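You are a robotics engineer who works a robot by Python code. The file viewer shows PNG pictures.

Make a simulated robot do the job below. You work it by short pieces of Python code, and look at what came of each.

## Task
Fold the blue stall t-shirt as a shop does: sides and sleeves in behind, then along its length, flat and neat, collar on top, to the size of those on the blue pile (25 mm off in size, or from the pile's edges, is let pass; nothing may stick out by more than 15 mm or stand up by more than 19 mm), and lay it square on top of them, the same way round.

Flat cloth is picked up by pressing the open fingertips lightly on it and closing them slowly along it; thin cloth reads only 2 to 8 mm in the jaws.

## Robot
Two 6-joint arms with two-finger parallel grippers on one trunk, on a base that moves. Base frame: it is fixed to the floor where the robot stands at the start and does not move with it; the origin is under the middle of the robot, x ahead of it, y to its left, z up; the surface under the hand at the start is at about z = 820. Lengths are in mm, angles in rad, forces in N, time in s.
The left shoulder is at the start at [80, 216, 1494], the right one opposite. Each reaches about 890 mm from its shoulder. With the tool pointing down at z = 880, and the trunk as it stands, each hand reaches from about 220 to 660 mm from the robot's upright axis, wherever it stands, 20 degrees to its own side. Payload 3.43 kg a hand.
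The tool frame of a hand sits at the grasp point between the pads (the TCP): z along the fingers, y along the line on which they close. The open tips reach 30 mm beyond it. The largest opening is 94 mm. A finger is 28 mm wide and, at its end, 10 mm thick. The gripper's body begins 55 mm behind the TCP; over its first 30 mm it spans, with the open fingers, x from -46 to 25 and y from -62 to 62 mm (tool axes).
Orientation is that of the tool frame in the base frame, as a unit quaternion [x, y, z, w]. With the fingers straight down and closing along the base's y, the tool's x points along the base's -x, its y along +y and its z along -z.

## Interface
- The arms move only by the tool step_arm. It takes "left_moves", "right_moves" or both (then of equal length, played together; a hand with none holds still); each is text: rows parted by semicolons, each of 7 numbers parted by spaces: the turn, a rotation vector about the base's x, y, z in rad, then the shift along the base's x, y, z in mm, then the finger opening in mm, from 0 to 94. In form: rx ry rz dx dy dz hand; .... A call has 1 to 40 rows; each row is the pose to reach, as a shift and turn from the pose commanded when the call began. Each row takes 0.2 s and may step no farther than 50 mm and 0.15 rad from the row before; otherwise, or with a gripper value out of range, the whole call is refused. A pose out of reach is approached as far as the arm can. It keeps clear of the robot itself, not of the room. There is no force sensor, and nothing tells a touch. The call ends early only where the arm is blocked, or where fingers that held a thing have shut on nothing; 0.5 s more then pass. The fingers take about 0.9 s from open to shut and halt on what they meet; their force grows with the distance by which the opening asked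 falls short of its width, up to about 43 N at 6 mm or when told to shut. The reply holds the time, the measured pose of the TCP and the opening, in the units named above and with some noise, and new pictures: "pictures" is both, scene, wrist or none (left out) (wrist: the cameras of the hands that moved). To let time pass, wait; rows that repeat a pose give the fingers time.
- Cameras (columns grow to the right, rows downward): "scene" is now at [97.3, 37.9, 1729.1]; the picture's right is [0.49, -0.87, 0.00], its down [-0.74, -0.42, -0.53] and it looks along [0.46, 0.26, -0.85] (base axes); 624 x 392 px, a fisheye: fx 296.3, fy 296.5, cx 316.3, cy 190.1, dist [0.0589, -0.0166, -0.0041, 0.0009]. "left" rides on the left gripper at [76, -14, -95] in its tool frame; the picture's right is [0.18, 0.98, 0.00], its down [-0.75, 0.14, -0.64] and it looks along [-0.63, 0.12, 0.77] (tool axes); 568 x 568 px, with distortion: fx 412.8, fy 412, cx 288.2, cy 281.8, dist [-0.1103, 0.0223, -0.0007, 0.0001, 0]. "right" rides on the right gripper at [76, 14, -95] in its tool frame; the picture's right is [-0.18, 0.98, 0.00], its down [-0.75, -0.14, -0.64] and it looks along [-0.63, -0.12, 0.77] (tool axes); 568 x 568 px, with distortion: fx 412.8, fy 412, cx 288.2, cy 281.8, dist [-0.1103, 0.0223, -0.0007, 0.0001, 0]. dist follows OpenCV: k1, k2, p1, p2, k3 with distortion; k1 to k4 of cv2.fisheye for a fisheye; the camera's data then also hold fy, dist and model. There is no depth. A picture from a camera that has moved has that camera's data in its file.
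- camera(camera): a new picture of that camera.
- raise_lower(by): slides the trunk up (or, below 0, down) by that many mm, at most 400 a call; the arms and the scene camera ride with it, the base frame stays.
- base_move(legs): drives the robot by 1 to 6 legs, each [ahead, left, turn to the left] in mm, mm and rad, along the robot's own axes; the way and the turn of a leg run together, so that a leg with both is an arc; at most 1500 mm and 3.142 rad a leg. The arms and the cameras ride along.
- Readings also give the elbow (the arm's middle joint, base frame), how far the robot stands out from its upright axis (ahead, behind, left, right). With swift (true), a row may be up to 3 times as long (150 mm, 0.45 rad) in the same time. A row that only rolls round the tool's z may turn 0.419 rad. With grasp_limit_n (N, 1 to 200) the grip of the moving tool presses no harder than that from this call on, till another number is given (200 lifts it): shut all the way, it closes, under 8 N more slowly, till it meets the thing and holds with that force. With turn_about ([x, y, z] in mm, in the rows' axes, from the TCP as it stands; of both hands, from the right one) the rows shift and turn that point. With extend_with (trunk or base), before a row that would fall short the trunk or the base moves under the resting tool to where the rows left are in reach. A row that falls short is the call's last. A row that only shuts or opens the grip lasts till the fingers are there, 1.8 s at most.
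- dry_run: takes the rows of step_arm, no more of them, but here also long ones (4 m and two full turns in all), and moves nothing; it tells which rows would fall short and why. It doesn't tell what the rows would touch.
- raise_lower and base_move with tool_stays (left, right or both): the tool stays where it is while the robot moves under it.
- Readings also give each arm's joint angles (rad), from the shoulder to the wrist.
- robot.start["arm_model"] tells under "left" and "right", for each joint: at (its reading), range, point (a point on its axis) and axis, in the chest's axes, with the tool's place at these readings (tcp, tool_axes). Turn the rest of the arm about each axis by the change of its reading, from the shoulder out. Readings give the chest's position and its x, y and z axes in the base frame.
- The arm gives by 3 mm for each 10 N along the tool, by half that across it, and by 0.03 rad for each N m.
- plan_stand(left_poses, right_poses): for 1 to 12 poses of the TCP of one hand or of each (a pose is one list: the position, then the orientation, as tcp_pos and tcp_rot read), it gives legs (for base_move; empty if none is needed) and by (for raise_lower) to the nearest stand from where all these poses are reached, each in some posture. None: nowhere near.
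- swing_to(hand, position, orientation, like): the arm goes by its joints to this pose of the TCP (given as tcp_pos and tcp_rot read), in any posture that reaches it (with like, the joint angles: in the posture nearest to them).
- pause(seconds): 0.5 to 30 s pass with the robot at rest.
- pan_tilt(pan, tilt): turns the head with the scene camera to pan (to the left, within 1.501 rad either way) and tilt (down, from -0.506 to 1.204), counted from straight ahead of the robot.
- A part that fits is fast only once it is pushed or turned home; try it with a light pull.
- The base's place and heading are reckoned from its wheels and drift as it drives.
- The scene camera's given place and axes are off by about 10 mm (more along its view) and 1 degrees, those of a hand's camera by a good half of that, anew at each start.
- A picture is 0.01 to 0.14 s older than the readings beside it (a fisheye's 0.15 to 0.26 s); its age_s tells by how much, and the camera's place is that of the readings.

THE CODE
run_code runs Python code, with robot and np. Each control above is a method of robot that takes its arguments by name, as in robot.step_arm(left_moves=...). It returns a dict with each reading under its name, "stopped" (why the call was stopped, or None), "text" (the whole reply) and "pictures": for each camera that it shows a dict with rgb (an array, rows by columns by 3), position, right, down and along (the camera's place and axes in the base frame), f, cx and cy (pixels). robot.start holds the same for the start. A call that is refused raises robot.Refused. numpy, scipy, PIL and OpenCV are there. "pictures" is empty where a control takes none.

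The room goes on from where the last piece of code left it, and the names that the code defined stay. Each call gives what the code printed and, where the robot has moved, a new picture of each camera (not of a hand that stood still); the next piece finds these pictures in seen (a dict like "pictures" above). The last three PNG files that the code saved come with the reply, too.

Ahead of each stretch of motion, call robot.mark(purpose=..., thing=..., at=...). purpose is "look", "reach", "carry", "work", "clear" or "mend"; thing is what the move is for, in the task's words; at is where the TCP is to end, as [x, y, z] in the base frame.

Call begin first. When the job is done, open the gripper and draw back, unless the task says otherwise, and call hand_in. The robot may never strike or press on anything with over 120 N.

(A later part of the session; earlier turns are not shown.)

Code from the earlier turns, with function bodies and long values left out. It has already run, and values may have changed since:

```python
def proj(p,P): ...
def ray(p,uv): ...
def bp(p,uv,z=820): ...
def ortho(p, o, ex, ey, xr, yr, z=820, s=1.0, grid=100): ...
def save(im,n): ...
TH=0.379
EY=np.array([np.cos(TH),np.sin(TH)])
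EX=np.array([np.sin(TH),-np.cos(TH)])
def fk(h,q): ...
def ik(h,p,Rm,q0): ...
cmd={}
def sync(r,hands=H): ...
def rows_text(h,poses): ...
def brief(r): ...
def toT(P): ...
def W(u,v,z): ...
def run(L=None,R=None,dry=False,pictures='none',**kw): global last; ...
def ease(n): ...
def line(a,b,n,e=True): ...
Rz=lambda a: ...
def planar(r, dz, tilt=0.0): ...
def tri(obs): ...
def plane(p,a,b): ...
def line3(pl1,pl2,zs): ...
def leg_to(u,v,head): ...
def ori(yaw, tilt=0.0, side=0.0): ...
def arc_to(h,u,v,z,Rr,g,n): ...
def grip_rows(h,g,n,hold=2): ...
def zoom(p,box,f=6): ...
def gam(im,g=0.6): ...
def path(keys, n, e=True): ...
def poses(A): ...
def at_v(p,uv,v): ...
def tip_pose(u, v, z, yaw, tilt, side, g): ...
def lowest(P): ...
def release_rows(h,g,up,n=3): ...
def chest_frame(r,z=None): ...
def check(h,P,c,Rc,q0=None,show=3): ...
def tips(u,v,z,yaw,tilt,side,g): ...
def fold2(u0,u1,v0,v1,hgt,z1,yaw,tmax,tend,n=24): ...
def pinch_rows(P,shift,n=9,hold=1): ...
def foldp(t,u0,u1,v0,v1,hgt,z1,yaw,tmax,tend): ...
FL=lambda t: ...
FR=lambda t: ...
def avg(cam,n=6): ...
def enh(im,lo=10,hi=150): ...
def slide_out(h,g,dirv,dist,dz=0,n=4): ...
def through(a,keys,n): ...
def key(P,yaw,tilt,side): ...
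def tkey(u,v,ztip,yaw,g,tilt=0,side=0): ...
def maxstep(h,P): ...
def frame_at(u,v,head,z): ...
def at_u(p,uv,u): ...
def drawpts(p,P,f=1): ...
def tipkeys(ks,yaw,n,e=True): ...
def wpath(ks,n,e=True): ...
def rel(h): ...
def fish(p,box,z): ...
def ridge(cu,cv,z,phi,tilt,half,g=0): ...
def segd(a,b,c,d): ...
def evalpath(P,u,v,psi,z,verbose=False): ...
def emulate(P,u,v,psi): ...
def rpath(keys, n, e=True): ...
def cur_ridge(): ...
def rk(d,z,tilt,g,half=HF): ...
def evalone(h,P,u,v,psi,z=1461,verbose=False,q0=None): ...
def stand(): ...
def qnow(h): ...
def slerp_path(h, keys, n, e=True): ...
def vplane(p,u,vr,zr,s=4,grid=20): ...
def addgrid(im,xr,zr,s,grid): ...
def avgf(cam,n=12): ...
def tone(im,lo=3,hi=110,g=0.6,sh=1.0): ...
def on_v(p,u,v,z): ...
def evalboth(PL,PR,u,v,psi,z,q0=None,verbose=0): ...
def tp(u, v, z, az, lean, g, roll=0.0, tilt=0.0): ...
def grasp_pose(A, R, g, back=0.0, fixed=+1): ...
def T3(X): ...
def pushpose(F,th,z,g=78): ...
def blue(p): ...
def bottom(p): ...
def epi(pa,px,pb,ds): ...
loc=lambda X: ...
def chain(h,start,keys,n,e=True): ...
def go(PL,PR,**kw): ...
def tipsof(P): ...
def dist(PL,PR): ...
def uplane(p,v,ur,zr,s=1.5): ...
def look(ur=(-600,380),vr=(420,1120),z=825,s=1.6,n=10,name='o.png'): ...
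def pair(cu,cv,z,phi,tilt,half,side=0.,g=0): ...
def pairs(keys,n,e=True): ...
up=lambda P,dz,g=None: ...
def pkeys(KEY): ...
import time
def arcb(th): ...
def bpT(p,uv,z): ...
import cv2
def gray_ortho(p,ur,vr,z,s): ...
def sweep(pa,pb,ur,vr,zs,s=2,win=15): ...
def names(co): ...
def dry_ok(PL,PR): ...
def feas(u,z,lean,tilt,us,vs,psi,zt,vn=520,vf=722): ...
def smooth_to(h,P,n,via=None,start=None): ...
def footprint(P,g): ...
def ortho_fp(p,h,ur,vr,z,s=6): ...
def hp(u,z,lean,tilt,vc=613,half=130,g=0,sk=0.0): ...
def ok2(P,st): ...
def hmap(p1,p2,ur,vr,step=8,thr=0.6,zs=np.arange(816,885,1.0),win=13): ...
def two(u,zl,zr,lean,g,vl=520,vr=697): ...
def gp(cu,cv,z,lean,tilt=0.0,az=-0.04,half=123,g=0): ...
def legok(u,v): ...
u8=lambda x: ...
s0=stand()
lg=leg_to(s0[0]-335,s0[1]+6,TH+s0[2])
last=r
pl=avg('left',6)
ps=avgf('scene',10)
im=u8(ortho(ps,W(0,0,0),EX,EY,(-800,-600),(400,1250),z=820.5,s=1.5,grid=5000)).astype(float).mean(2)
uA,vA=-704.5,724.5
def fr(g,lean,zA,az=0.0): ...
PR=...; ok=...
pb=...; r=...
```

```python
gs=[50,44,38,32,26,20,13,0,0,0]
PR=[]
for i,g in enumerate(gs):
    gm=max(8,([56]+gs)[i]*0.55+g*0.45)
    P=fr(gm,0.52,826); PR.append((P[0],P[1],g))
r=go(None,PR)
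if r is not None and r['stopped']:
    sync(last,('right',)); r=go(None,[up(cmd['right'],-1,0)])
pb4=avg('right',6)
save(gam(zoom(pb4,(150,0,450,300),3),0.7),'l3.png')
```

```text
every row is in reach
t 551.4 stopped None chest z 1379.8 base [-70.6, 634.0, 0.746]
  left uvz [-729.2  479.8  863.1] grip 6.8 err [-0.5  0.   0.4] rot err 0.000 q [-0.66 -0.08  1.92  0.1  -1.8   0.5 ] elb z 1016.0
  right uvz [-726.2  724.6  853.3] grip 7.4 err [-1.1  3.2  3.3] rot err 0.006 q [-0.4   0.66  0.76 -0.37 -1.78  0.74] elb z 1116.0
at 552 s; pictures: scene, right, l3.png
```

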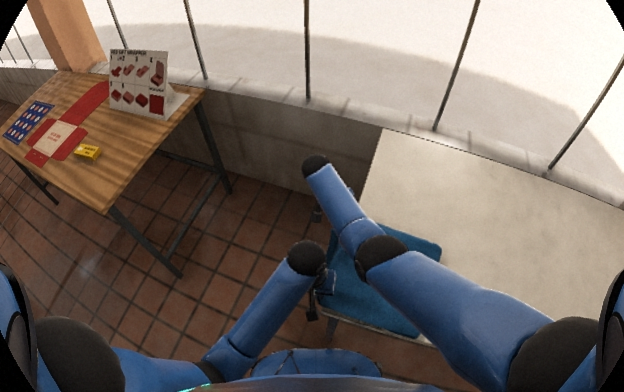

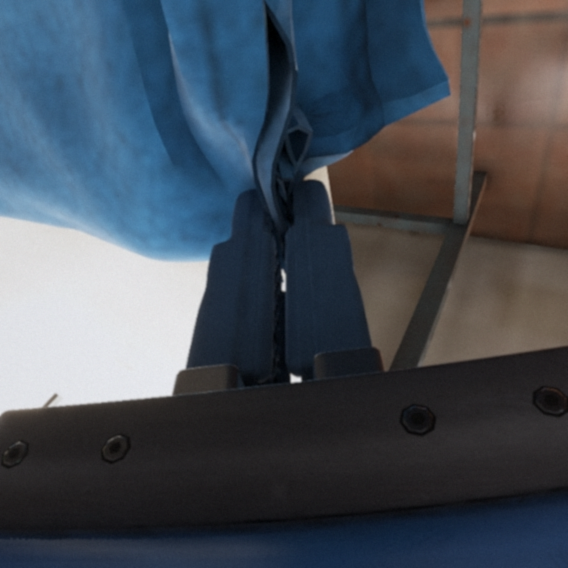

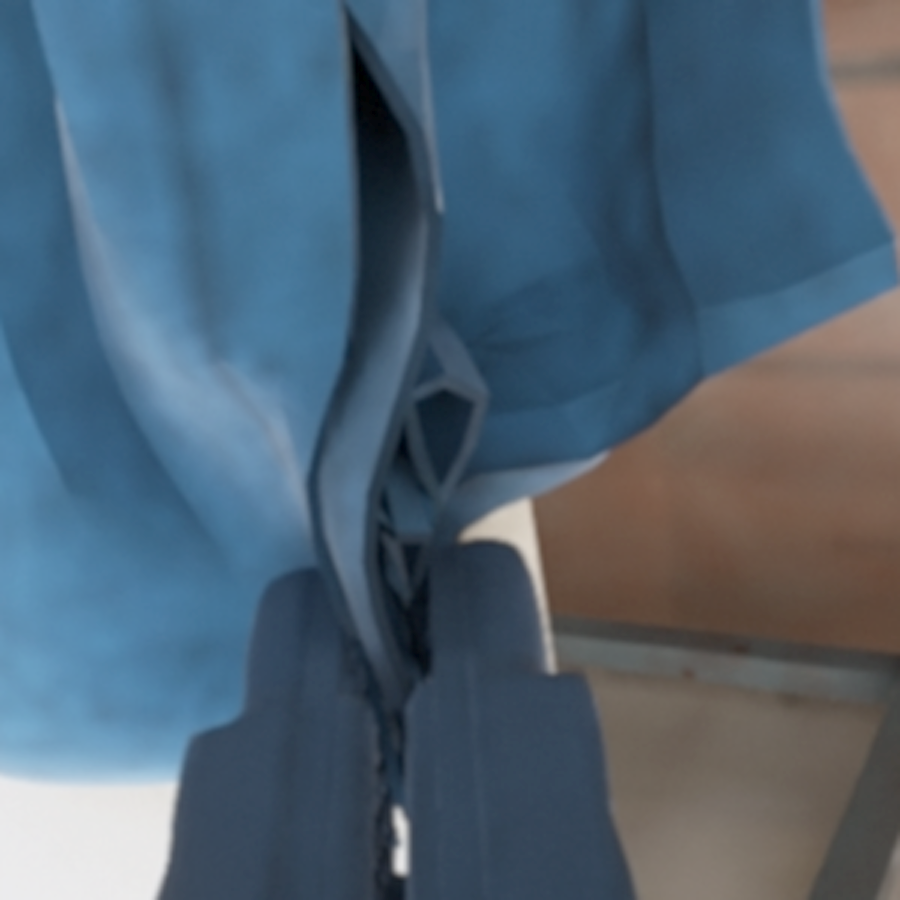

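```python
def gq(cu,cv,z,lean,tilt,ph,az=0.0,half=122.5,g=0,dz=0):
    # ph: 0 flat on the table, 0.5 hanging, 1 flipped; keeps the left corner's skew
    n=np.array([-np.sin(az),np.cos(az)]); a=np.array([cu,cv])-half*n; b=np.array([cu,cv])+half*n
    be=0.2
    return (tp(a[0],a[1],z-dz,az+be*np.cos(np.pi*ph),lean,g,0,max(tilt,be*np.sin(np.pi*ph))),tp(b[0],b[1],z+dz,az,lean,g,0,tilt))
s0=stand(); print(s0)
print(ok2(gq(-672,603,875,0.0,0.03,0.25),s0))
for l,t in ((-0.15,0.15),(-0.3,0.15),(-0.3,0.25)):
    print(l,t,[(us,int(ok2(gq(-672,603,993,l,t,0.5),(us,172,psi,1497))[0])) for us,psi in ((-615,.367),(-500,.45),(-400,.52),(-300,.6),(-250,.65),(-200,.7))])
for st in ((-300,172,.6,1497),(-250,172,.65,1497),(-200,172,.7,1497)):
    print(st,[(z,int(ok2(gq(u,603,z,l,0.15,0.5),st)[0])) for u,z,l in ((-672,1040,-.45),(-680,1090,-.65),(-690,1140,-.85),(-700,1205,-1.0))],ok2(gq(-700,603,1205,-1,0.15,0.5),st)[1])
```

```text
(np.float64(-615.1296564419771), np.float64(168.98480927460662), 0.367, 1379.8)
(True, {'err': 0.0, 'clear': 132.12, 'q5': 0.15, 'q5min': 1.85, 'elb': 218.12, 'q3min': 1.58, 'q3max': 2.01, 'q4': 0.08, 'q6': 0.67, 'dq': 0.0})
-0.15 0.15 [(-615, 1), (-500, 1), (-400, 1), (-300, 1), (-250, 1), (-200, 0)]
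-0.3 0.15 [(-615, 0), (-500, 1), (-400, 1), (-300, 1), (-250, 1), (-200, 1)]
-0.3 0.25 [(-615, 0), (-500, 1), (-400, 1), (-300, 1), (-250, 1), (-200, 1)]
(-300, 172, 0.6, 1497) [(1040, 1), (1090, 1), (1140, 1), (1205, 1)] {'err': 0.0, 'clear': 191.86, 'q5': 0.11, 'q5min': 1.32, 'elb': 219.49, 'q3min': 1.68, 'q3max': 2.19, 'q4': 1.1, 'q6': 0.79, 'dq': 0.0}
(-250, 172, 0.65, 1497) [(1040, 1), (1090, 1), (1140, 1), (1205, 1)] {'err': 0.0, 'clear': 197.99, 'q5': 0.22, 'q5min': 1.25, 'elb': 229.52, 'q3min': 1.57, 'q3max': 2.15, 'q4': 1.01, 'q6': 0.82, 'dq': 0.0}
(-200, 172, 0.7, 1497) [(1040, 1), (1090, 1), (1140, 1), (1205, 1)] {'err': 0.0, 'clear': 203.18, 'q5': 0.31, 'q5min': 1.18, 'elb': 242.6, 'q3min': 1.45, 'q3max': 2.09, 'q4': 0.93, 'q6': 0.84, 'dq': 0.0}
at 552 s; pictures: none, as the robot has not moved
```

```python
k=gq(-680,603,875,-0.12,0.12,0.4)
PL=smooth_to('left',k[0],8,via=cmd['left'][0]+np.array([0,0,28])); PR=smooth_to('right',k[1],8,via=cmd['right'][0]+np.array([0,0,32]))
robot.mark(purpose='carry',thing='folded blue stall t-shirt: lift it by the collar end',at=[float(x) for x in gq(-700,603,1205,-1,0.15,0.5)[0][0]])
r=go(PL,PR)
if r is not None and r['stopped'] is None and min(r['left_grip_width'],r['right_grip_width'])>5:
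    r=robot.raise_lower(by=116); sync(r); last=r; brief(r)
p=look((-850,-330),(420,820),826,2.4,n=8)
```

```text
every row is in reach
t 554.1 stopped None chest z 1379.8 base [-70.5, 633.9, 0.746]
  left uvz [-676.2  475.6  904.9] grip 6.5 err [0.5 0.  0.6] rot err 0.005 q [-0.98 -0.03  2.   -0.21 -1.88  0.61] elb z 1017.0
  right uvz [-676.1  722.   904.5] grip 6.5 err [ 0.2 -0.3 -0.1] rot err 0.004 q [-0.14  0.23  1.68  0.05 -1.75  0.51] elb z 1036.0
t 556.1 stopped None chest z 1495.6 base [-70.6, 633.9, 0.746]
  left uvz [-675.6  474.7 1019.5] grip 6.5 err [0. 0. 0.] rot err 0.000 q [-0.98 -0.03  2.   -0.21 -1.88  0.62] elb z 1132.0
  right uvz [-675.6  721.9 1019.8] grip 6.5 err [0. 0. 0.] rot err 0.000 q [-0.14  0.24  1.67  0.05 -1.75  0.51] elb z 1152.0
at 557 s; pictures: scene, right, left, o.png
```

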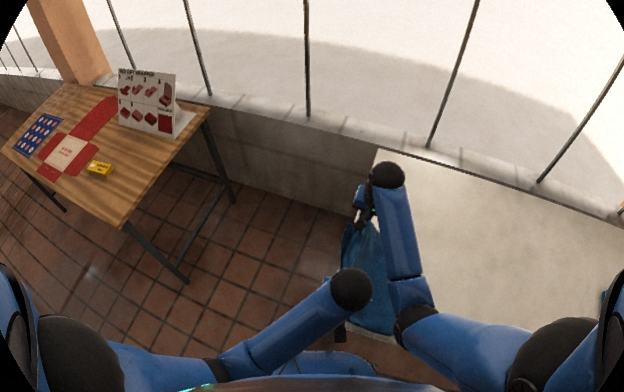

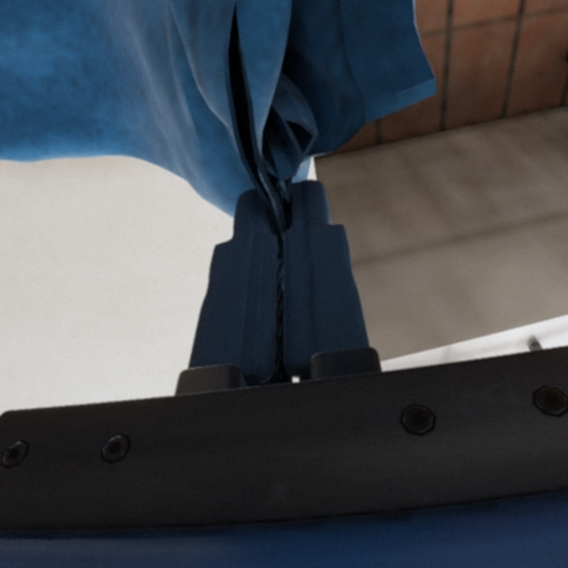

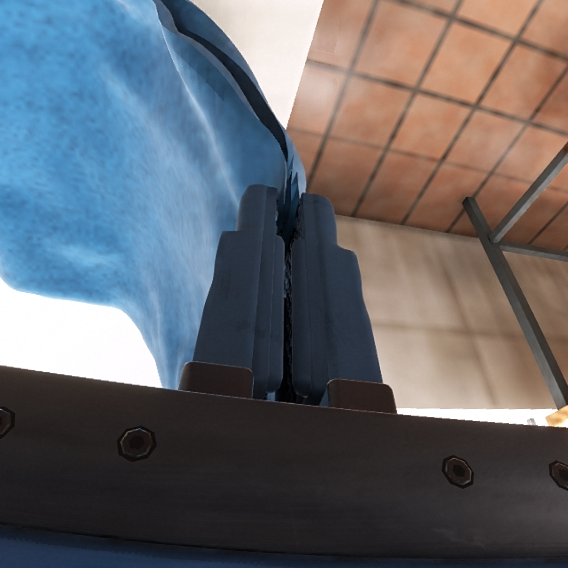

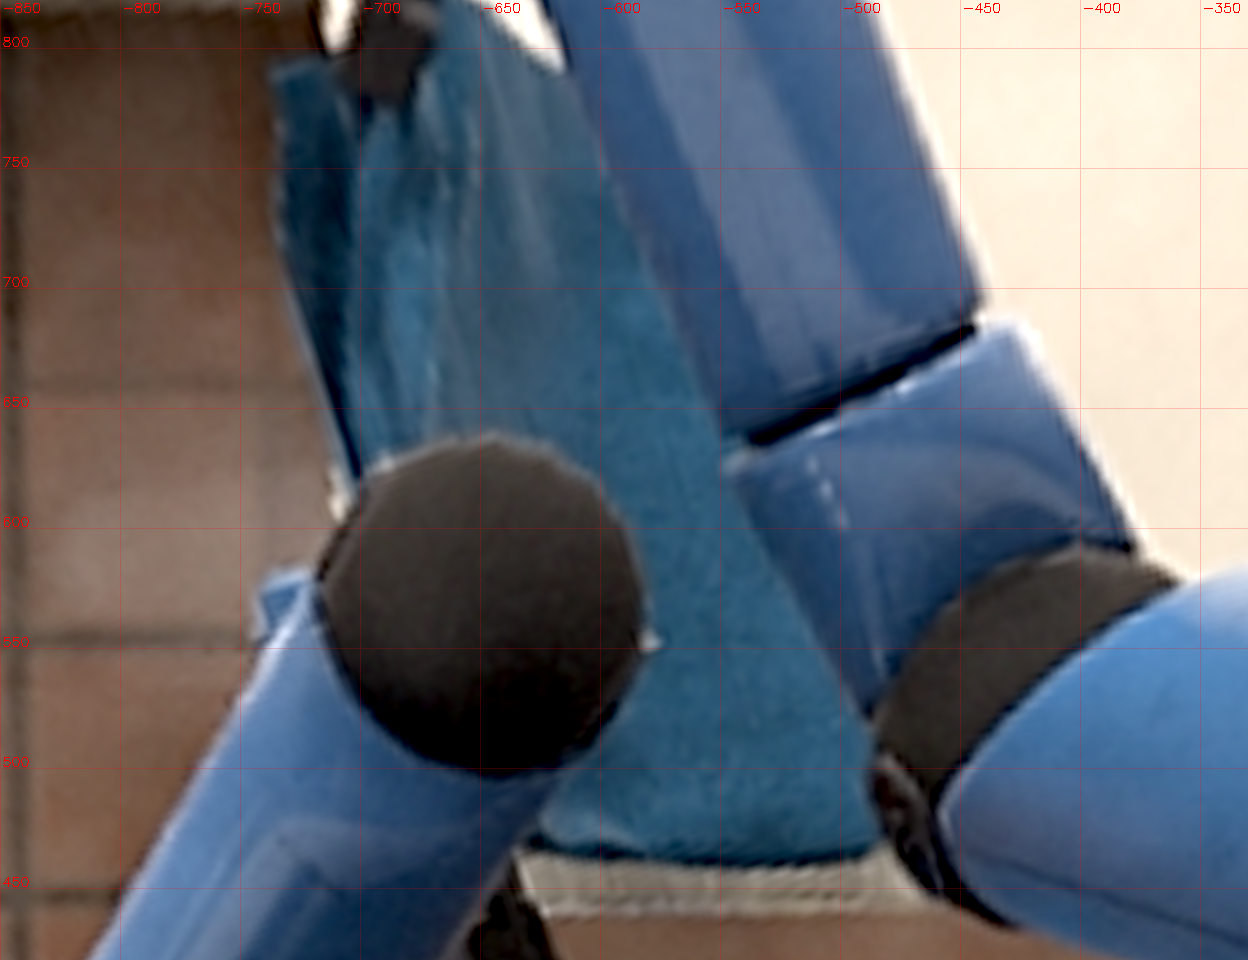

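```python
lg=leg_to(-285,170,TH+0.6); print(lg)
robot.mark(purpose='carry',thing='folded blue stall t-shirt: lift it by the collar end',at=[float(x) for x in gq(-700,603,1205,-1,0.15,0.5)[0][0]])
r=robot.base_move(legs=[[float(x) for x in lg]],tool_stays='both'); sync(r); last=r; brief(r); print(stand(), r['text'][-40:])
print(T3(tipsof(cmd['left'])),T3(tipsof(cmd['right'])))
```

```text
[-152.8, -293.4, 0.233]
t 563.6 stopped None chest z 1495.6 base [52.2, 326.3, 0.976]
  left uvz [-675.   476.1 1019.8] grip 6.5 err [0. 0. 0.] rot err 0.000 q [-0.18  0.03  1.93 -0.04 -1.75 -0.35] elb z 1135.0
  right uvz [-675.   722.7 1020.4] grip 6.5 err [0. 0. 0.] rot err 0.000 q [-0.38  0.82  0.7  -0.04 -1.35  0.98] elb z 1275.0
(np.float64(-283.83058786955365), np.float64(169.2238972179272), 0.597, 1495.6) 7, 1.0]]
head pan, tilt: [-0.002, 0.948]
[-678.6  481.4  990.5] [-678.6  726.4  990.8]
at 564 s; pictures: scene
```

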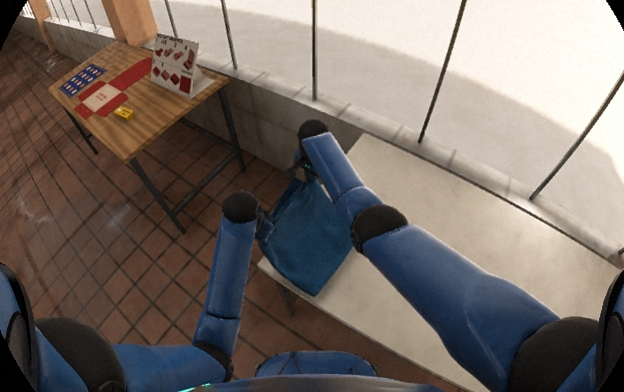

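```python
keys=[gq(u,604,z,l,0.14,0.5,half=123) for u,z,l in ((-680,1040,-.4),(-684,1090,-.62),(-695,1140,-.82),(-720,1208,-1.0))]
PL=slerp_path('left',[k[0] for k in keys],18); PR=slerp_path('right',[k[1] for k in keys],18)
r=go(PL,PR)
time.sleep(1)
ps=avgf('scene',10)
save(addgrid(tone(vplane(ps,-730,(400,820),(820,1330),2.0,5000),lo=0,hi=200,g=0.7,sh=0.8),(400,820),(820,1330),2.0,50),'s.png')
```

```text
every row is in reach
t 570.9 stopped None chest z 1495.6 base [52.2, 326.4, 0.976]
  left uvz [-694.7  477.9 1224.6] grip 6.5 err [ 0.2 -0.   0.7] rot err 0.006 q [-0.55  0.14  2.2  -1.04 -1.84 -0.51] elb z 1142.0
  right uvz [-694.4  725.  1223.9] grip 6.3 err [ 0.3 -0.2 -0.2] rot err 0.003 q [-0.22  0.55  1.56  0.58 -1.27  0.81] elb z 1206.0
at 572 s; pictures: scene, right, left, s.png
```

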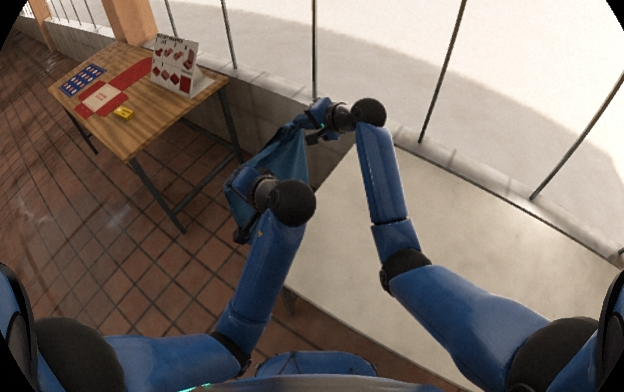

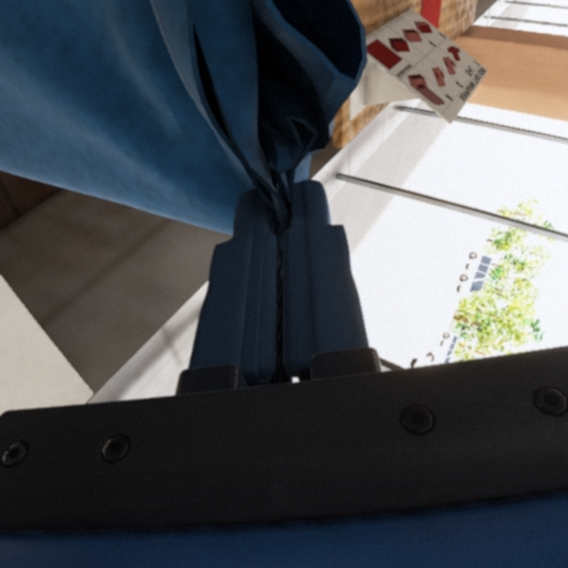

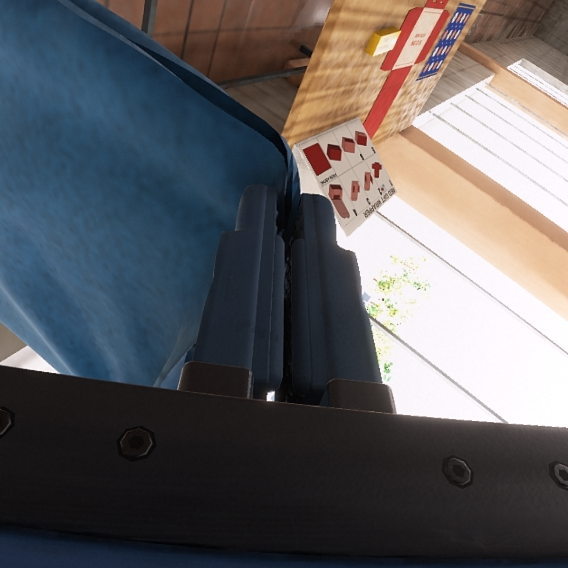

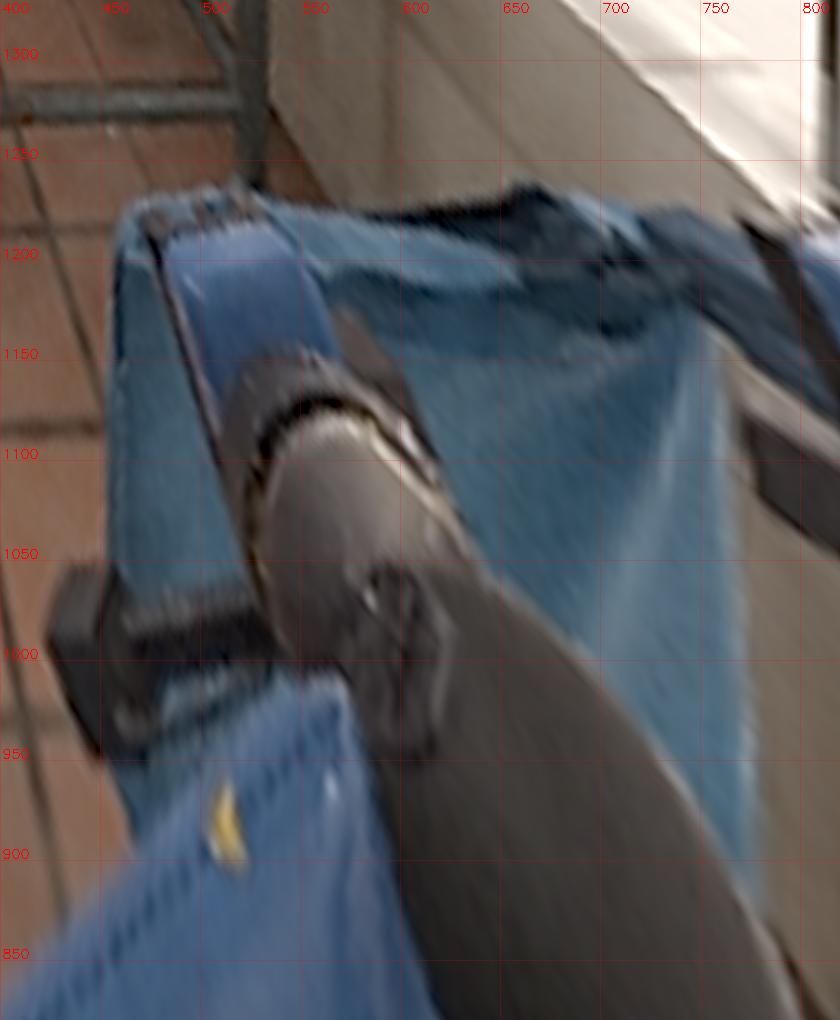

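```python
s0=stand()
k=gq(s0[0]-525,s0[1]+518,1215,-1.0,0.14,0.5,az=-0.03,half=123)
print(ok2(k,s0))
PL=smooth_to('left',k[0],10); PR=smooth_to('right',k[1],10)
robot.mark(purpose='carry',thing='folded blue stall t-shirt to the blue pile',at=[float(x) for x in gq(360,678,1215,-1.0,0.14,0.5)[0][0]])
r=go(PL,PR)
if r is not None and r['stopped'] is None:
    lg=leg_to(880,158,TH+0.585); print(lg)
    r=robot.base_move(legs=[[float(x) for x in lg]]); sync(r); last=r; brief(r); print(stand(), r['text'][-40:])
    print(T3(tipsof(cmd['left'])),T3(tipsof(cmd['right'])))
    time.sleep(2)
    p=look((250,900),(420,920),869,2.0,n=12)
```

```text
(True, {'err': 0.0, 'clear': 190.48, 'q5': 0.37, 'q5min': 1.0, 'elb': 282.17, 'q3min': 0.88, 'q3max': 1.89, 'q4': 0.9, 'q6': 0.64, 'dq': 0.0})
every row is in reach
t 574.4 stopped None chest z 1495.6 base [52.2, 326.4, 0.976]
  left uvz [-787.5  560.2 1230.8] grip 6.5 err [-0.2  0.1  0.1] rot err 0.005 q [-0.34  0.36  1.89 -0.89 -1.64 -0.54] elb z 1169.0
  right uvz [-779.9  806.9 1231.3] grip 6.3 err [-0.2 -0.2  0.4] rot err 0.003 q [-0.22  0.92  0.88  0.64 -1.    0.64] elb z 1304.0
[-657.9, -960.2, -0.012]
t 581.6 stopped None chest z 1495.6 base [482.4, -767.2, 0.976]
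  left uvz [ 391.8  550.5 1230.9] grip 6.5 err [0. 0. 0.] rot err 0.000 q [-0.34  0.35  1.89 -0.89 -1.64 -0.54] elb z 1169.0
  right uvz [ 398.5  797.3 1231. ] grip 6.3 err [0. 0. 0.] rot err 0.000 q [-0.22  0.92  0.89  0.64 -1.    0.64] elb z 1304.0
(np.float64(891.239679548555), np.float64(164.30895775394885), 0.597, 1495.6) 0, 1.0]]
head pan, tilt: [-0.002, 0.948]
[ 366.6  554.4 1215.1] [ 373.3  800.2 1215. ]
at 583 s; pictures: scene, right, left, o.png
```

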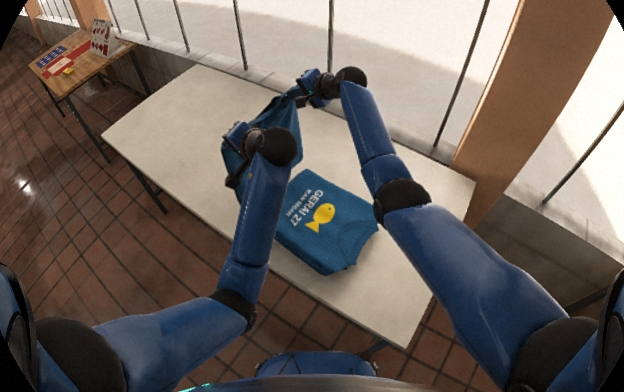

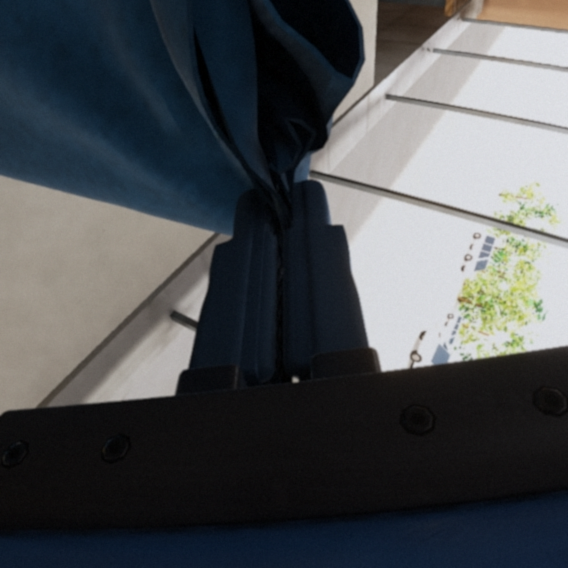

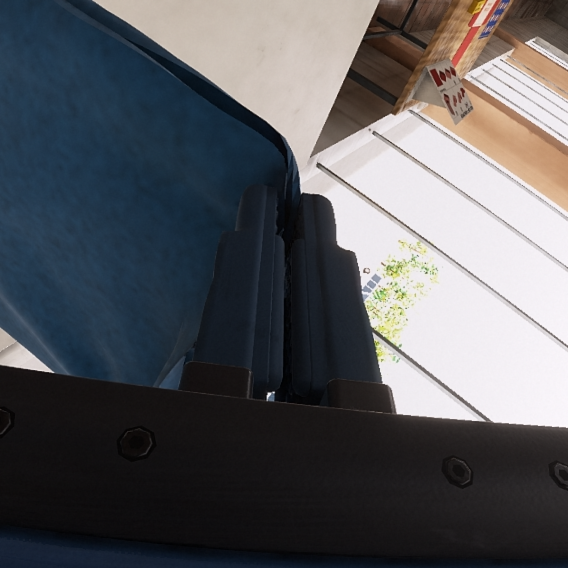

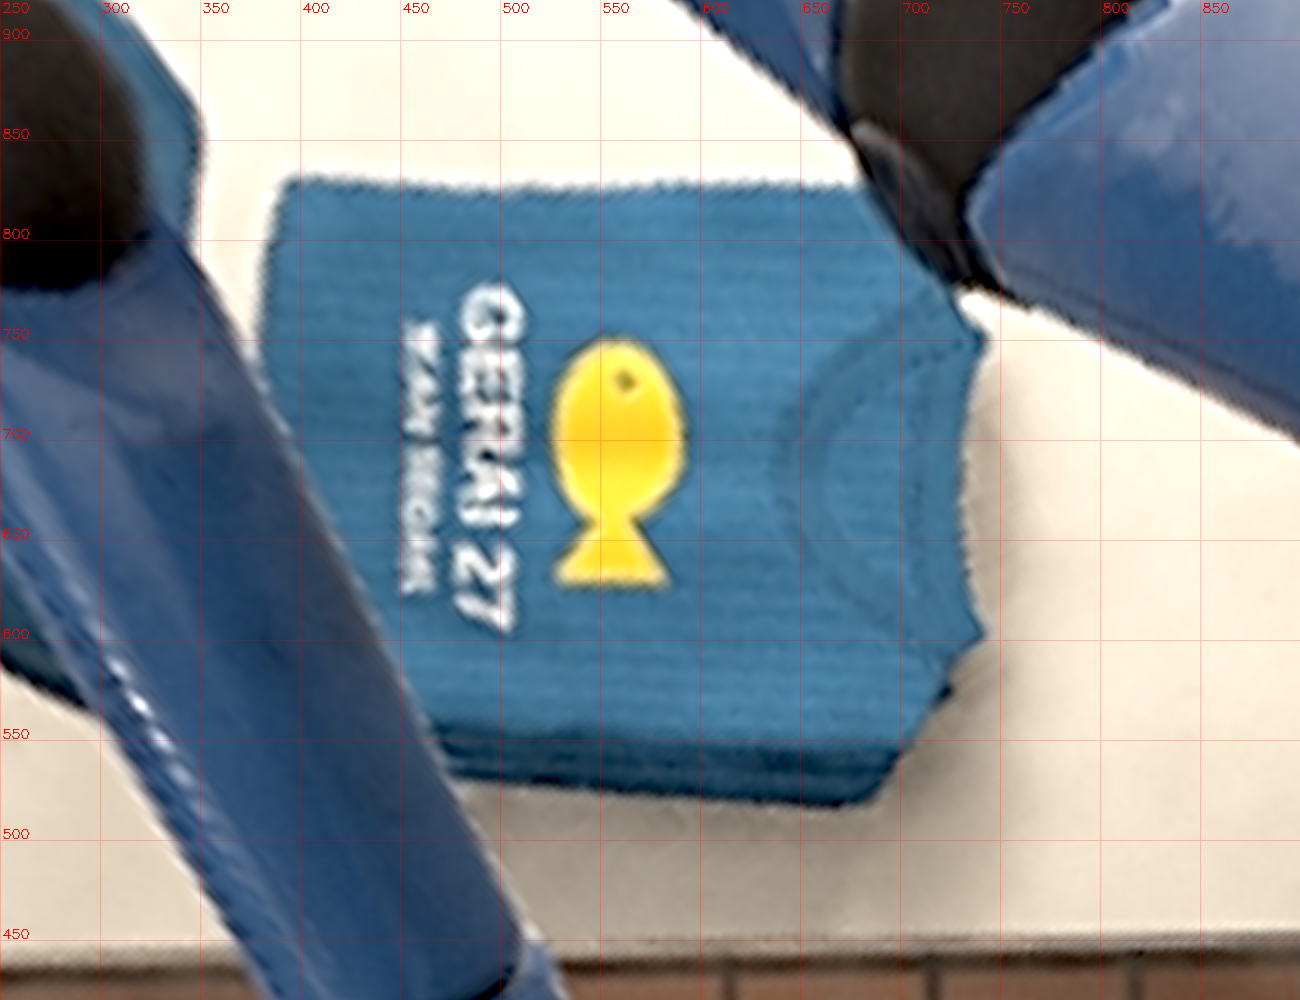

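```python
import inspect
print(cmd)
print(stand())
```

```text
{'left': (array([ 656.4, -160.3, 1230.9]), Rotation.from_matrix(array([[-0.92009219, -0.34284921, -0.18943277],
                            [-0.33701326,  0.44642538,  0.8289309 ],
                            [-0.19963071,  0.82653421, -0.52629724]])), 0.0), 'right': (array([ 888.2,  -75.2, 1231. ]), Rotation.from_matrix(array([[-0.92817681, -0.29822622, -0.22259591],
                            [-0.34458337,  0.46285969,  0.81671489],
                            [-0.14053511,  0.83475867, -0.53237942]])), 0.0)}
(np.float64(891.239679548555), np.float64(164.30895775394885), 0.597, 1495.6)
at 583 s; pictures: none, as the robot has not moved
```

```python
p=avgf('scene',6); save(zoom(p['rgb'],(0,0,624,392),2) if False else np.array(__import__('PIL.Image').Image.fromarray(u8(p['rgb'])).resize((1248,784))),'a.png')
pl=avgf('left',4); pr=avgf('right',4)
save(np.hstack([u8(pl['rgb']),u8(pr['rgb'])]),'b.png')
```

```text
at 583 s; pictures: a.png, b.png
```

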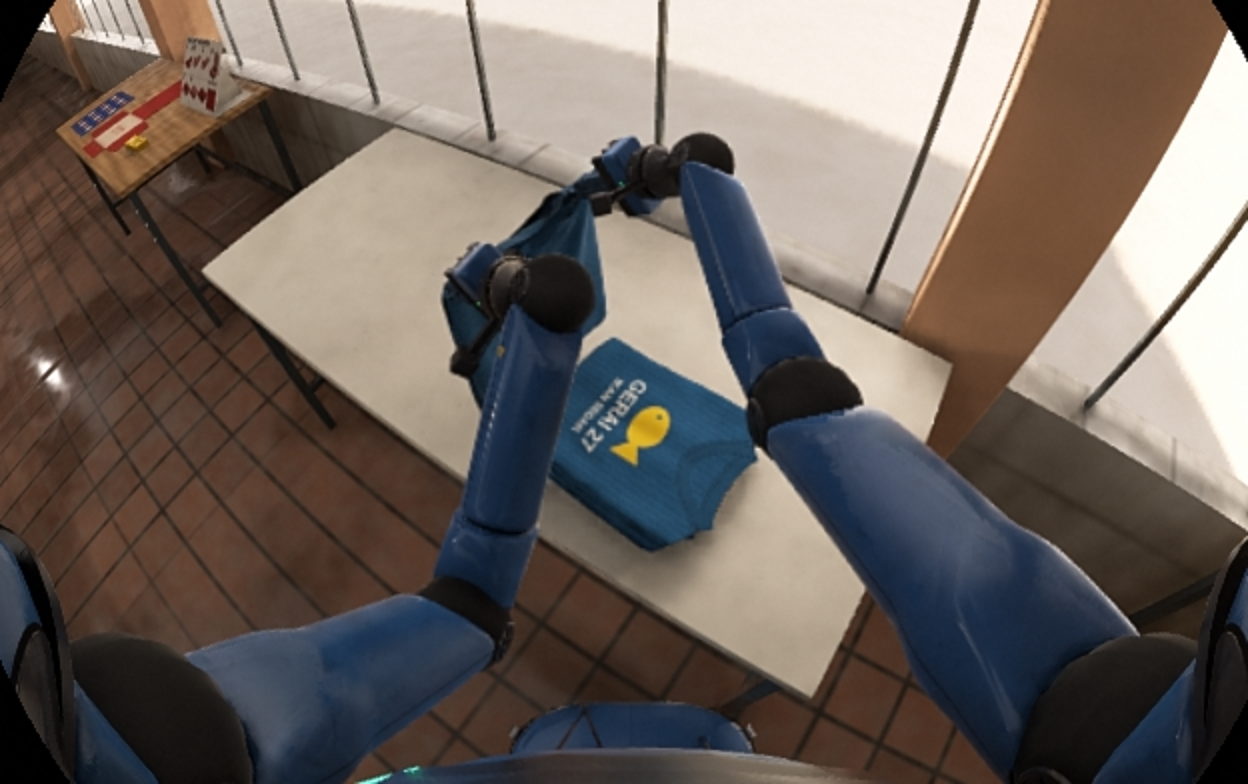

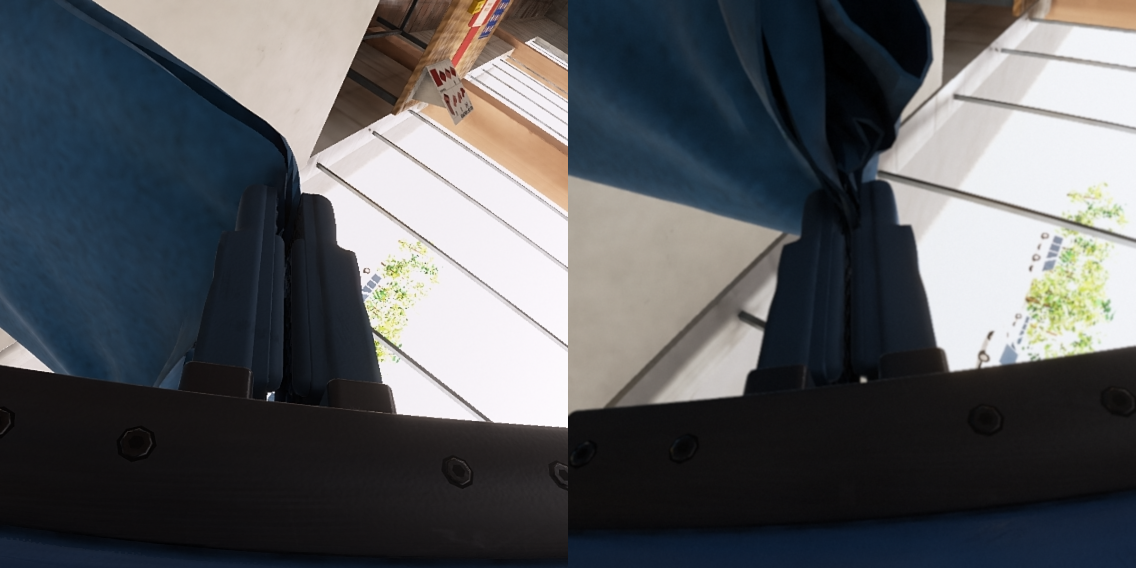

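```python
S0=stand()
def path1():
    K=[gq(384,680,1196,-1.0,0.14,0.5,-0.033,123),gq(420,679,1150,-1.0,0.14,0.56,-0.033,123),gq(480,677,1092,-1.0,0.12,0.66,-0.033,123),gq(535,676,1040,-1.0,0.1,0.75,-0.033,123)]
    return K
K=path1()
PL=slerp_path('left',[k[0] for k in K],16); PR=slerp_path('right',[k[1] for k in K],16)
m,q=evalboth(PL,PR,*S0,verbose=4); print(m)
mid=K[-1]
for st in [(1030,160,0.55,1400),(1050,160,0.6,1400),(1050,165,0.7,1400),(1080,200,0.7,1400),(1100,220,0.8,1400),(1050,165,0.6,1350),(1100,220,0.8,1350),(1050,165,0.6,1450)]:
    print(st,'mid',ok2(mid,st))
    for ln in (-1.0,-1.15,-1.3):
        for tl in (0.0,0.1):
            a=ok2(gq(672,673,893,ln,tl,1,-0.035,123),st); b=ok2(gq(730,671,900,ln,tl,1,-0.035,123),st)
            print('   ',ln,tl,a[0],b[0],[ (k,a[1][k],b[1][k]) for k in ('err','clear','q5','elb','q3min')])
```

```text
True, {'err': 0.0, 'clear': 205.62, 'q5': 0.54, 'q5min': 0.88, 'elb': 249.09, 'q3min': 0.73, 'q3max': 1.89, 'q4': 0.88, 'q6': 0.48, 'dq': 0.0})
    -1.0 0.0 True False [('err', 0.0, 0.0), ('clear', 185.22, 155.58), ('q5', 0.49, 0.36), ('elb', 216.95, 205.05), ('q3min', 0.76, 1.02)]
    -1.0 0.1 True True [('err', 0.0, 0.0), ('clear', 186.33, 157.86), ('q5', 0.55, 0.41), ('elb', 217.12, 206.04), ('q3min', 0.84, 1.08)]
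    -1.15 0.0 True False [('err', 0.0, 0.0), ('clear', 194.5, 160.86), ('q5', 0.51, 0.37), ('elb', 213.67, 200.94), ('q3min', 0.63, 0.93)]
    -1.15 0.1 True False [('err', 0.0, 0.0), ('clear', 194.58, 162.6), ('q5', 0.54, 0.4), ('elb', 213.89, 201.58), ('q3min', 0.7, 0.97)]
    -1.3 0.0 False False [('err', 1.53, 0.0), ('clear', 224.81, 175.34), ('q5', 0.5, 0.36), ('elb', 210.93, 197.12), ('q3min', 0.23, 0.76)]
    -1.3 0.1 False False [('err', 0.0, 0.0), ('clear', 220.4, 176.83), ('q5', 0.52, 0.38), ('elb', 210.87, 197.18), ('q3min', 0.35, 0.8)]
(1050, 160, 0.6, 1400) mid (True, {'err': 0.0, 'clear': 209.38, 'q5': 0.58, 'q5min': 0.86, 'elb': 254.84, 'q3min': 0.7, 'q3max': 1.83, 'q4': 0.86, 'q6': 0.5, 'dq': 0.0})
    -1.0 0.0 True False [('err', 0.0, 0.0), ('clear', 189.55, 160.91), ('q5', 0.54, 0.42), ('elb', 217.82, 205.49), ('q3min', 0.76, 1.03)]
    -1.0 0.1 True True [('err', 0.0, 0.0), ('clear', 190.84, 163.39), ('q5', 0.6, 0.47), ('elb', 217.49, 206.18), ('q3min', 0.83, 1.09)]
    -1.15 0.0 True False [('err', 0.0, 0.0), ('clear', 198.35, 165.61), ('q5', 0.56, 0.43), ('elb', 214.4, 201.45), ('q3min', 0.62, 0.93)]
    -1.15 0.1 True False [('err', 0.0, 0.0), ('clear', 198.63, 167.54), ('q5', 0.6, 0.46), ('elb', 214.28, 201.93), ('q3min', 0.7, 0.98)]
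    -1.3 0.0 False False [('err', 1.42, 0.0), ('clear', 227.25, 179.02), ('q5', 0.56, 0.42), ('elb', 211.83, 197.85), ('q3min', 0.23, 0.77)]
    -1.3 0.1 False False [('err', 0.0, 0.0), ('clear', 223.01, 180.68), ('q5', 0.58, 0.44), ('elb', 211.63, 197.87), ('q3min', 0.36, 0.81)]
(1050, 165, 0.7, 1400) mid (True, {'err': 0.0, 'clear': 207.82, 'q5': 0.6, 'q5min': 0.94, 'elb': 251.65, 'q3min': 0.94, 'q3max': 1.76, 'q4': 0.86, 'q6': 0.58, 'dq': 0.0})
    -1.0 0.0 True False [('err', 0.0, 0.0), ('clear', 181.36, 154.04), ('q5', 0.57, 0.44), ('elb', 211.13, 197.04), ('q3min', 0.95, 1.16)]
    -1.0 0.1 True False [('err', 0.0, 0.0), ('clear', 184.07, 156.95), ('q5', 0.62, 0.49), ('elb', 210.85, 197.75), ('q3min', 1.01, 1.21)]
    -1.15 0.0 True False [('err', 0.0, 0.0), ('clear', 186.61, 156.66), ('q5', 0.59, 0.46), ('elb', 207.19, 192.51), ('q3min', 0.85, 1.08)]
    -1.15 0.1 True False [('err', 0.0, 0.0), ('clear', 188.67, 159.08), ('q5', 0.63, 0.49), ('elb', 207.08, 192.99), ('q3min', 0.9, 1.11)]
    -1.3 0.0 False False [('err', 0.0, 0.0), ('clear', 199.96, 166.91), ('q5', 0.59, 0.45), ('elb', 204.28, 188.55), ('q3min', 0.67, 0.94)]
    -1.3 0.1 False False [('err', 0.0, 0.0), ('clear', 201.24, 169.17), ('q5', 0.61, 0.47), ('elb', 204.05, 188.54), ('q3min', 0.71, 0.97)]
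(1080, 200, 0.7, 1400) mid (True, {'err': 0.0, 'clear': 221.32, 'q5': 0.64, 'q5min': 0.9, 'elb': 252.34, 'q3min': 0.95, 'q3max': 1.85, 'q4': 0.8, 'q6': 0.66, 'dq': 0.0})
    -1.0 0.0 True True [('err', 0.0, 0.0), ('clear', 197.26, 173.77), ('q5', 0.61, 0.48), ('elb', 217.43, 207.68), ('q3min', 1.01, 1.23)]
    -1.0 0.1 True True [('err', 0.0, 0.0), ('clear', 200.38, 177.44), ('q5', 0.68, 0.53), ('elb', 218.5, 210.31), ('q3min', 1.06, 1.28)]
    -1.15 0.0 True False [('err', 0.0, 0.0), ('clear', 200.56, 174.35), ('q5', 0.64, 0.49), ('elb', 214.74, 204.5), ('q3min', 0.93, 1.16)]
    -1.15 0.1 True True [('err', 0.0, 0.0), ('clear', 203.09, 177.43), ('q5', 0.68, 0.53), ('elb', 215.76, 206.52), ('q3min', 0.97, 1.19)]
    -1.3 0.0 True False [('err', 0.0, 0.0), ('clear', 209.52, 181.01), ('q5', 0.64, 0.49), ('elb', 212.14, 200.79), ('q3min', 0.77, 1.03)]
    -1.3 0.1 True False [('err', 0.0, 0.0), ('clear', 211.61, 183.73), ('q5', 0.67, 0.51), ('elb', 212.64, 201.76), ('q3min', 0.8, 1.06)]
(1100, 220, 0.8, 1400) mid (True, {'err': 0.0, 'clear': 228.42, 'q5': 0.69, 'q5min': 0.93, 'elb': 253.26, 'q3min': 1.09, 'q3max': 1.81, 'q4': 0.77, 'q6': 0.75, 'dq': 0.0})
    -1.0 0.0 True True [('err', 0.0, 0.0), ('clear', 202.95, 181.2), ('q5', 0.68, 0.54), ('elb', 215.66, 206.56), ('q3min', 1.14, 1.35)]
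    -1.0 0.1 True True [('err', 0.0, 0.0), ('clear', 206.63, 185.24), ('q5', 0.74, 0.6), ('elb', 217.03, 209.76), ('q3min', 1.18, 1.38)]
    -1.15 0.0 True False [('err', 0.0, 0.0), ('clear', 204.61, 180.23), ('q5', 0.71, 0.56), ('elb', 213.08, 203.8), ('q3min', 1.07, 1.27)]
    -1.15 0.1 True True [('err', 0.0, 0.0), ('clear', 207.66, 183.72), ('q5', 0.76, 0.6), ('elb', 214.36, 206.3), ('q3min', 1.1, 1.3)]
    -1.3 0.0 True False [('err', 0.0, 0.0), ('clear', 210.64, 184.6), ('q5', 0.72, 0.56), ('elb', 210.5, 200.23), ('q3min', 0.94, 1.16)]
    -1.3 0.1 True False [('err', 0.0, 0.0), ('clear', 213.21, 187.62), ('q5', 0.74, 0.59), ('elb', 211.18, 201.53), ('q3min', 0.96, 1.18)]
(1050, 165, 0.6, 1350) mid (True, {'err': 0.0, 'clear': 209.3, 'q5': 0.48, 'q5min': 0.99, 'elb': 262.14, 'q3min': 0.9, 'q3max': 1.94, 'q4': 0.84, 'q6': 0.64, 'dq': 0.0})
    -1.0 0.0 True False [('err', 0.0, 0.0), ('clear', 178.31, 154.93), ('q5', 0.46, 0.33), ('elb', 217.6, 205.59), ('q3min', 1.03, 1.24)]
    -1.0 0.1 True True [('err', 0.0, 0.0), ('clear', 181.29, 157.83), ('q5', 0.51, 0.38), ('elb', 217.59, 206.62), ('q3min', 1.09, 1.29)]
    -1.15 0.0 True False [('err', 0.0, 0.0), ('clear', 178.86, 152.58), ('q5', 0.49, 0.36), ('elb', 214.45, 202.26), ('q3min', 0.96, 1.18)]
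    -1.15 0.1 True False [('err', 0.0, 0.0), ('clear', 181.17, 154.86), ('q5', 0.54, 0.4), ('elb', 214.82, 203.3), ('q3min', 1.01, 1.22)]
    -1.3 0.0 True False [('err', 0.0, 0.0), ('clear', 185.15, 155.78), ('q5', 0.51, 0.37), ('elb', 212.12, 199.42), ('q3min', 0.84, 1.08)]
    -1.3 0.1 True False [('err', 0.0, 0.0), ('clear', 187.09, 157.82), ('q5', 0.54, 0.4), ('elb', 212.38, 200.0), ('q3min', 0.88, 1.1)]
(1100, 220, 0.8, 1350) mid (True, {'err': 0.0, 'clear': 230.13, 'q5': 0.59, 'q5min': 1.04, 'elb': 261.81, 'q3min': 1.2, 'q3max': 1.9, 'q4': 0.74, 'q6': 0.83, 'dq': 0.0})
    -1.0 0.0 True True [('err', 0.0, 0.0), ('clear', 199.83, 180.44), ('q5', 0.59, 0.45), ('elb', 215.63, 206.17), ('q3min', 1.32, 1.51)]
    -1.0 0.1 True True [('err', 0.0, 0.0), ('clear', 203.36, 184.15), ('q5', 0.65, 0.51), ('elb', 217.03, 209.43), ('q3min', 1.36, 1.54)]
    -1.15 0.0 True False [('err', 0.0, 0.0), ('clear', 198.02, 175.08), ('q5', 0.64, 0.5), ('elb', 213.66, 204.74), ('q3min', 1.27, 1.45)]
    -1.15 0.1 True True [('err', 0.0, 0.0), ('clear', 200.86, 178.06), ('q5', 0.69, 0.54), ('elb', 215.22, 207.6), ('q3min', 1.3, 1.48)]
    -1.3 0.0 True False [('err', 0.0, 0.0), ('clear', 199.13, 173.71), ('q5', 0.67, 0.52), ('elb', 212.07, 203.0), ('q3min', 1.18, 1.37)]
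    -1.3 0.1 True False [('err', 0.0, 0.0), ('clear', 201.42, 176.15), ('q5', 0.7, 0.55), ('elb', 213.12, 204.79), ('q3min', 1.2, 1.38)]
(1050, 165, 0.6, 1450) mid (False, {'err': 0.0, 'clear': 217.98, 'q5': 0.68, 'q5min': 0.71, 'elb': 248.08, 'q3min': 0.43, 'q3max': 1.73, 'q4': 0.93, 'q6': 0.39, 'dq': 0.0})
    -1.0 0.0 False False [('err', 2.17, 0.0), ('clear', 224.38, 180.53), ('q5', 0.63, 0.5), ('elb', 217.88, 205.08), ('q3min', 0.23, 0.79)]
    -1.0 0.1 False False [('err', 0.0, 0.0), ('clear', 216.73, 181.62), ('q5', 0.68, 0.55), ('elb', 217.37, 205.57), ('q3min', 0.45, 0.86)]
    -1.15 0.0 False False [('err', 13.13, 0.0), ('clear', 228.72, 195.18), ('q5', 0.63, 0.49), ('elb', 214.51, 200.47), ('q3min', 0.23, 0.62)]
    -1.15 0.1 False False [('err', 8.63, 0.0), ('clear', 233.16, 194.87), ('q5', 0.66, 0.52), ('elb', 214.01, 200.5), ('q3min', 0.23, 0.69)]
    -1.3 0.0 False False [('err', 28.09, 4.41), ('clear', 232.65, 228.99), ('q5', 0.6, 0.47), ('elb', 212.51, 196.7), ('q3min', 0.23, 0.23)]
    -1.3 0.1 False False [('err', 25.52, 1.72), ('clear', 236.38, 232.85), ('q5', 0.62, 0.48), ('elb', 211.97, 196.24), ('q3min', 0.23, 0.23)]
at 583 s; pictures: none, as the robot has not moved
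```

```python
K=[gq(388,681,1192,-1.0,0.14,0.5,-0.033,123),gq(425,680,1150,-1.0,0.14,0.56,-0.033,123),gq(480,678,1096,-1.0,0.12,0.66,-0.033,123),gq(532,677,1044,-1.0,0.1,0.75,-0.033,123)]
PL=slerp_path('left',[k[0] for k in K],18); PR=slerp_path('right',[k[1] for k in K],18)
print(evalboth(PL,PR,*stand())[0])
robot.mark(purpose='carry',thing='folded blue t-shirt onto the blue pile',at=[float(a) for a in PR[-1][0]])
r=go(PL,PR)
p=avgf('scene',6); save(np.array(__import__('PIL.Image').Image.fromarray(u8(p['rgb'])).resize((1248,784))),'a.png')
pl=avgf('left',4); pr=avgf('right',4)
save(np.hstack([gam(pl['rgb']) if False else u8(pl['rgb']),u8(pr['rgb'])]),'b.png')
```

```text
{'err': 0.0, 'clear': 166.89, 'q5': 0.37, 'q5min': 1.01, 'elb': 213.57, 'q3min': 0.94, 'q3max': 1.9, 'q4': 1.02, 'q6': 0.65, 'dq': 0.03}
every row is in reach
t 587.1 stopped None chest z 1495.6 base [482.3, -766.8, 0.976]
  left uvz [ 552.6  547.  1059.2] grip 6.5 err [-0.5  0.  -0.2] rot err 0.007 q [-0.72  0.12  1.64 -1.02 -1.55 -0.07] elb z 1140.0
  right uvz [ 560.6  797.4 1061.3] grip 6.3 err [-0.4  0.6  1.3] rot err 0.003 q [-0.    0.49  1.12  0.86 -1.02  0.34] elb z 1194.0
at 587 s; pictures: scene, right, left, a.png, b.png
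```

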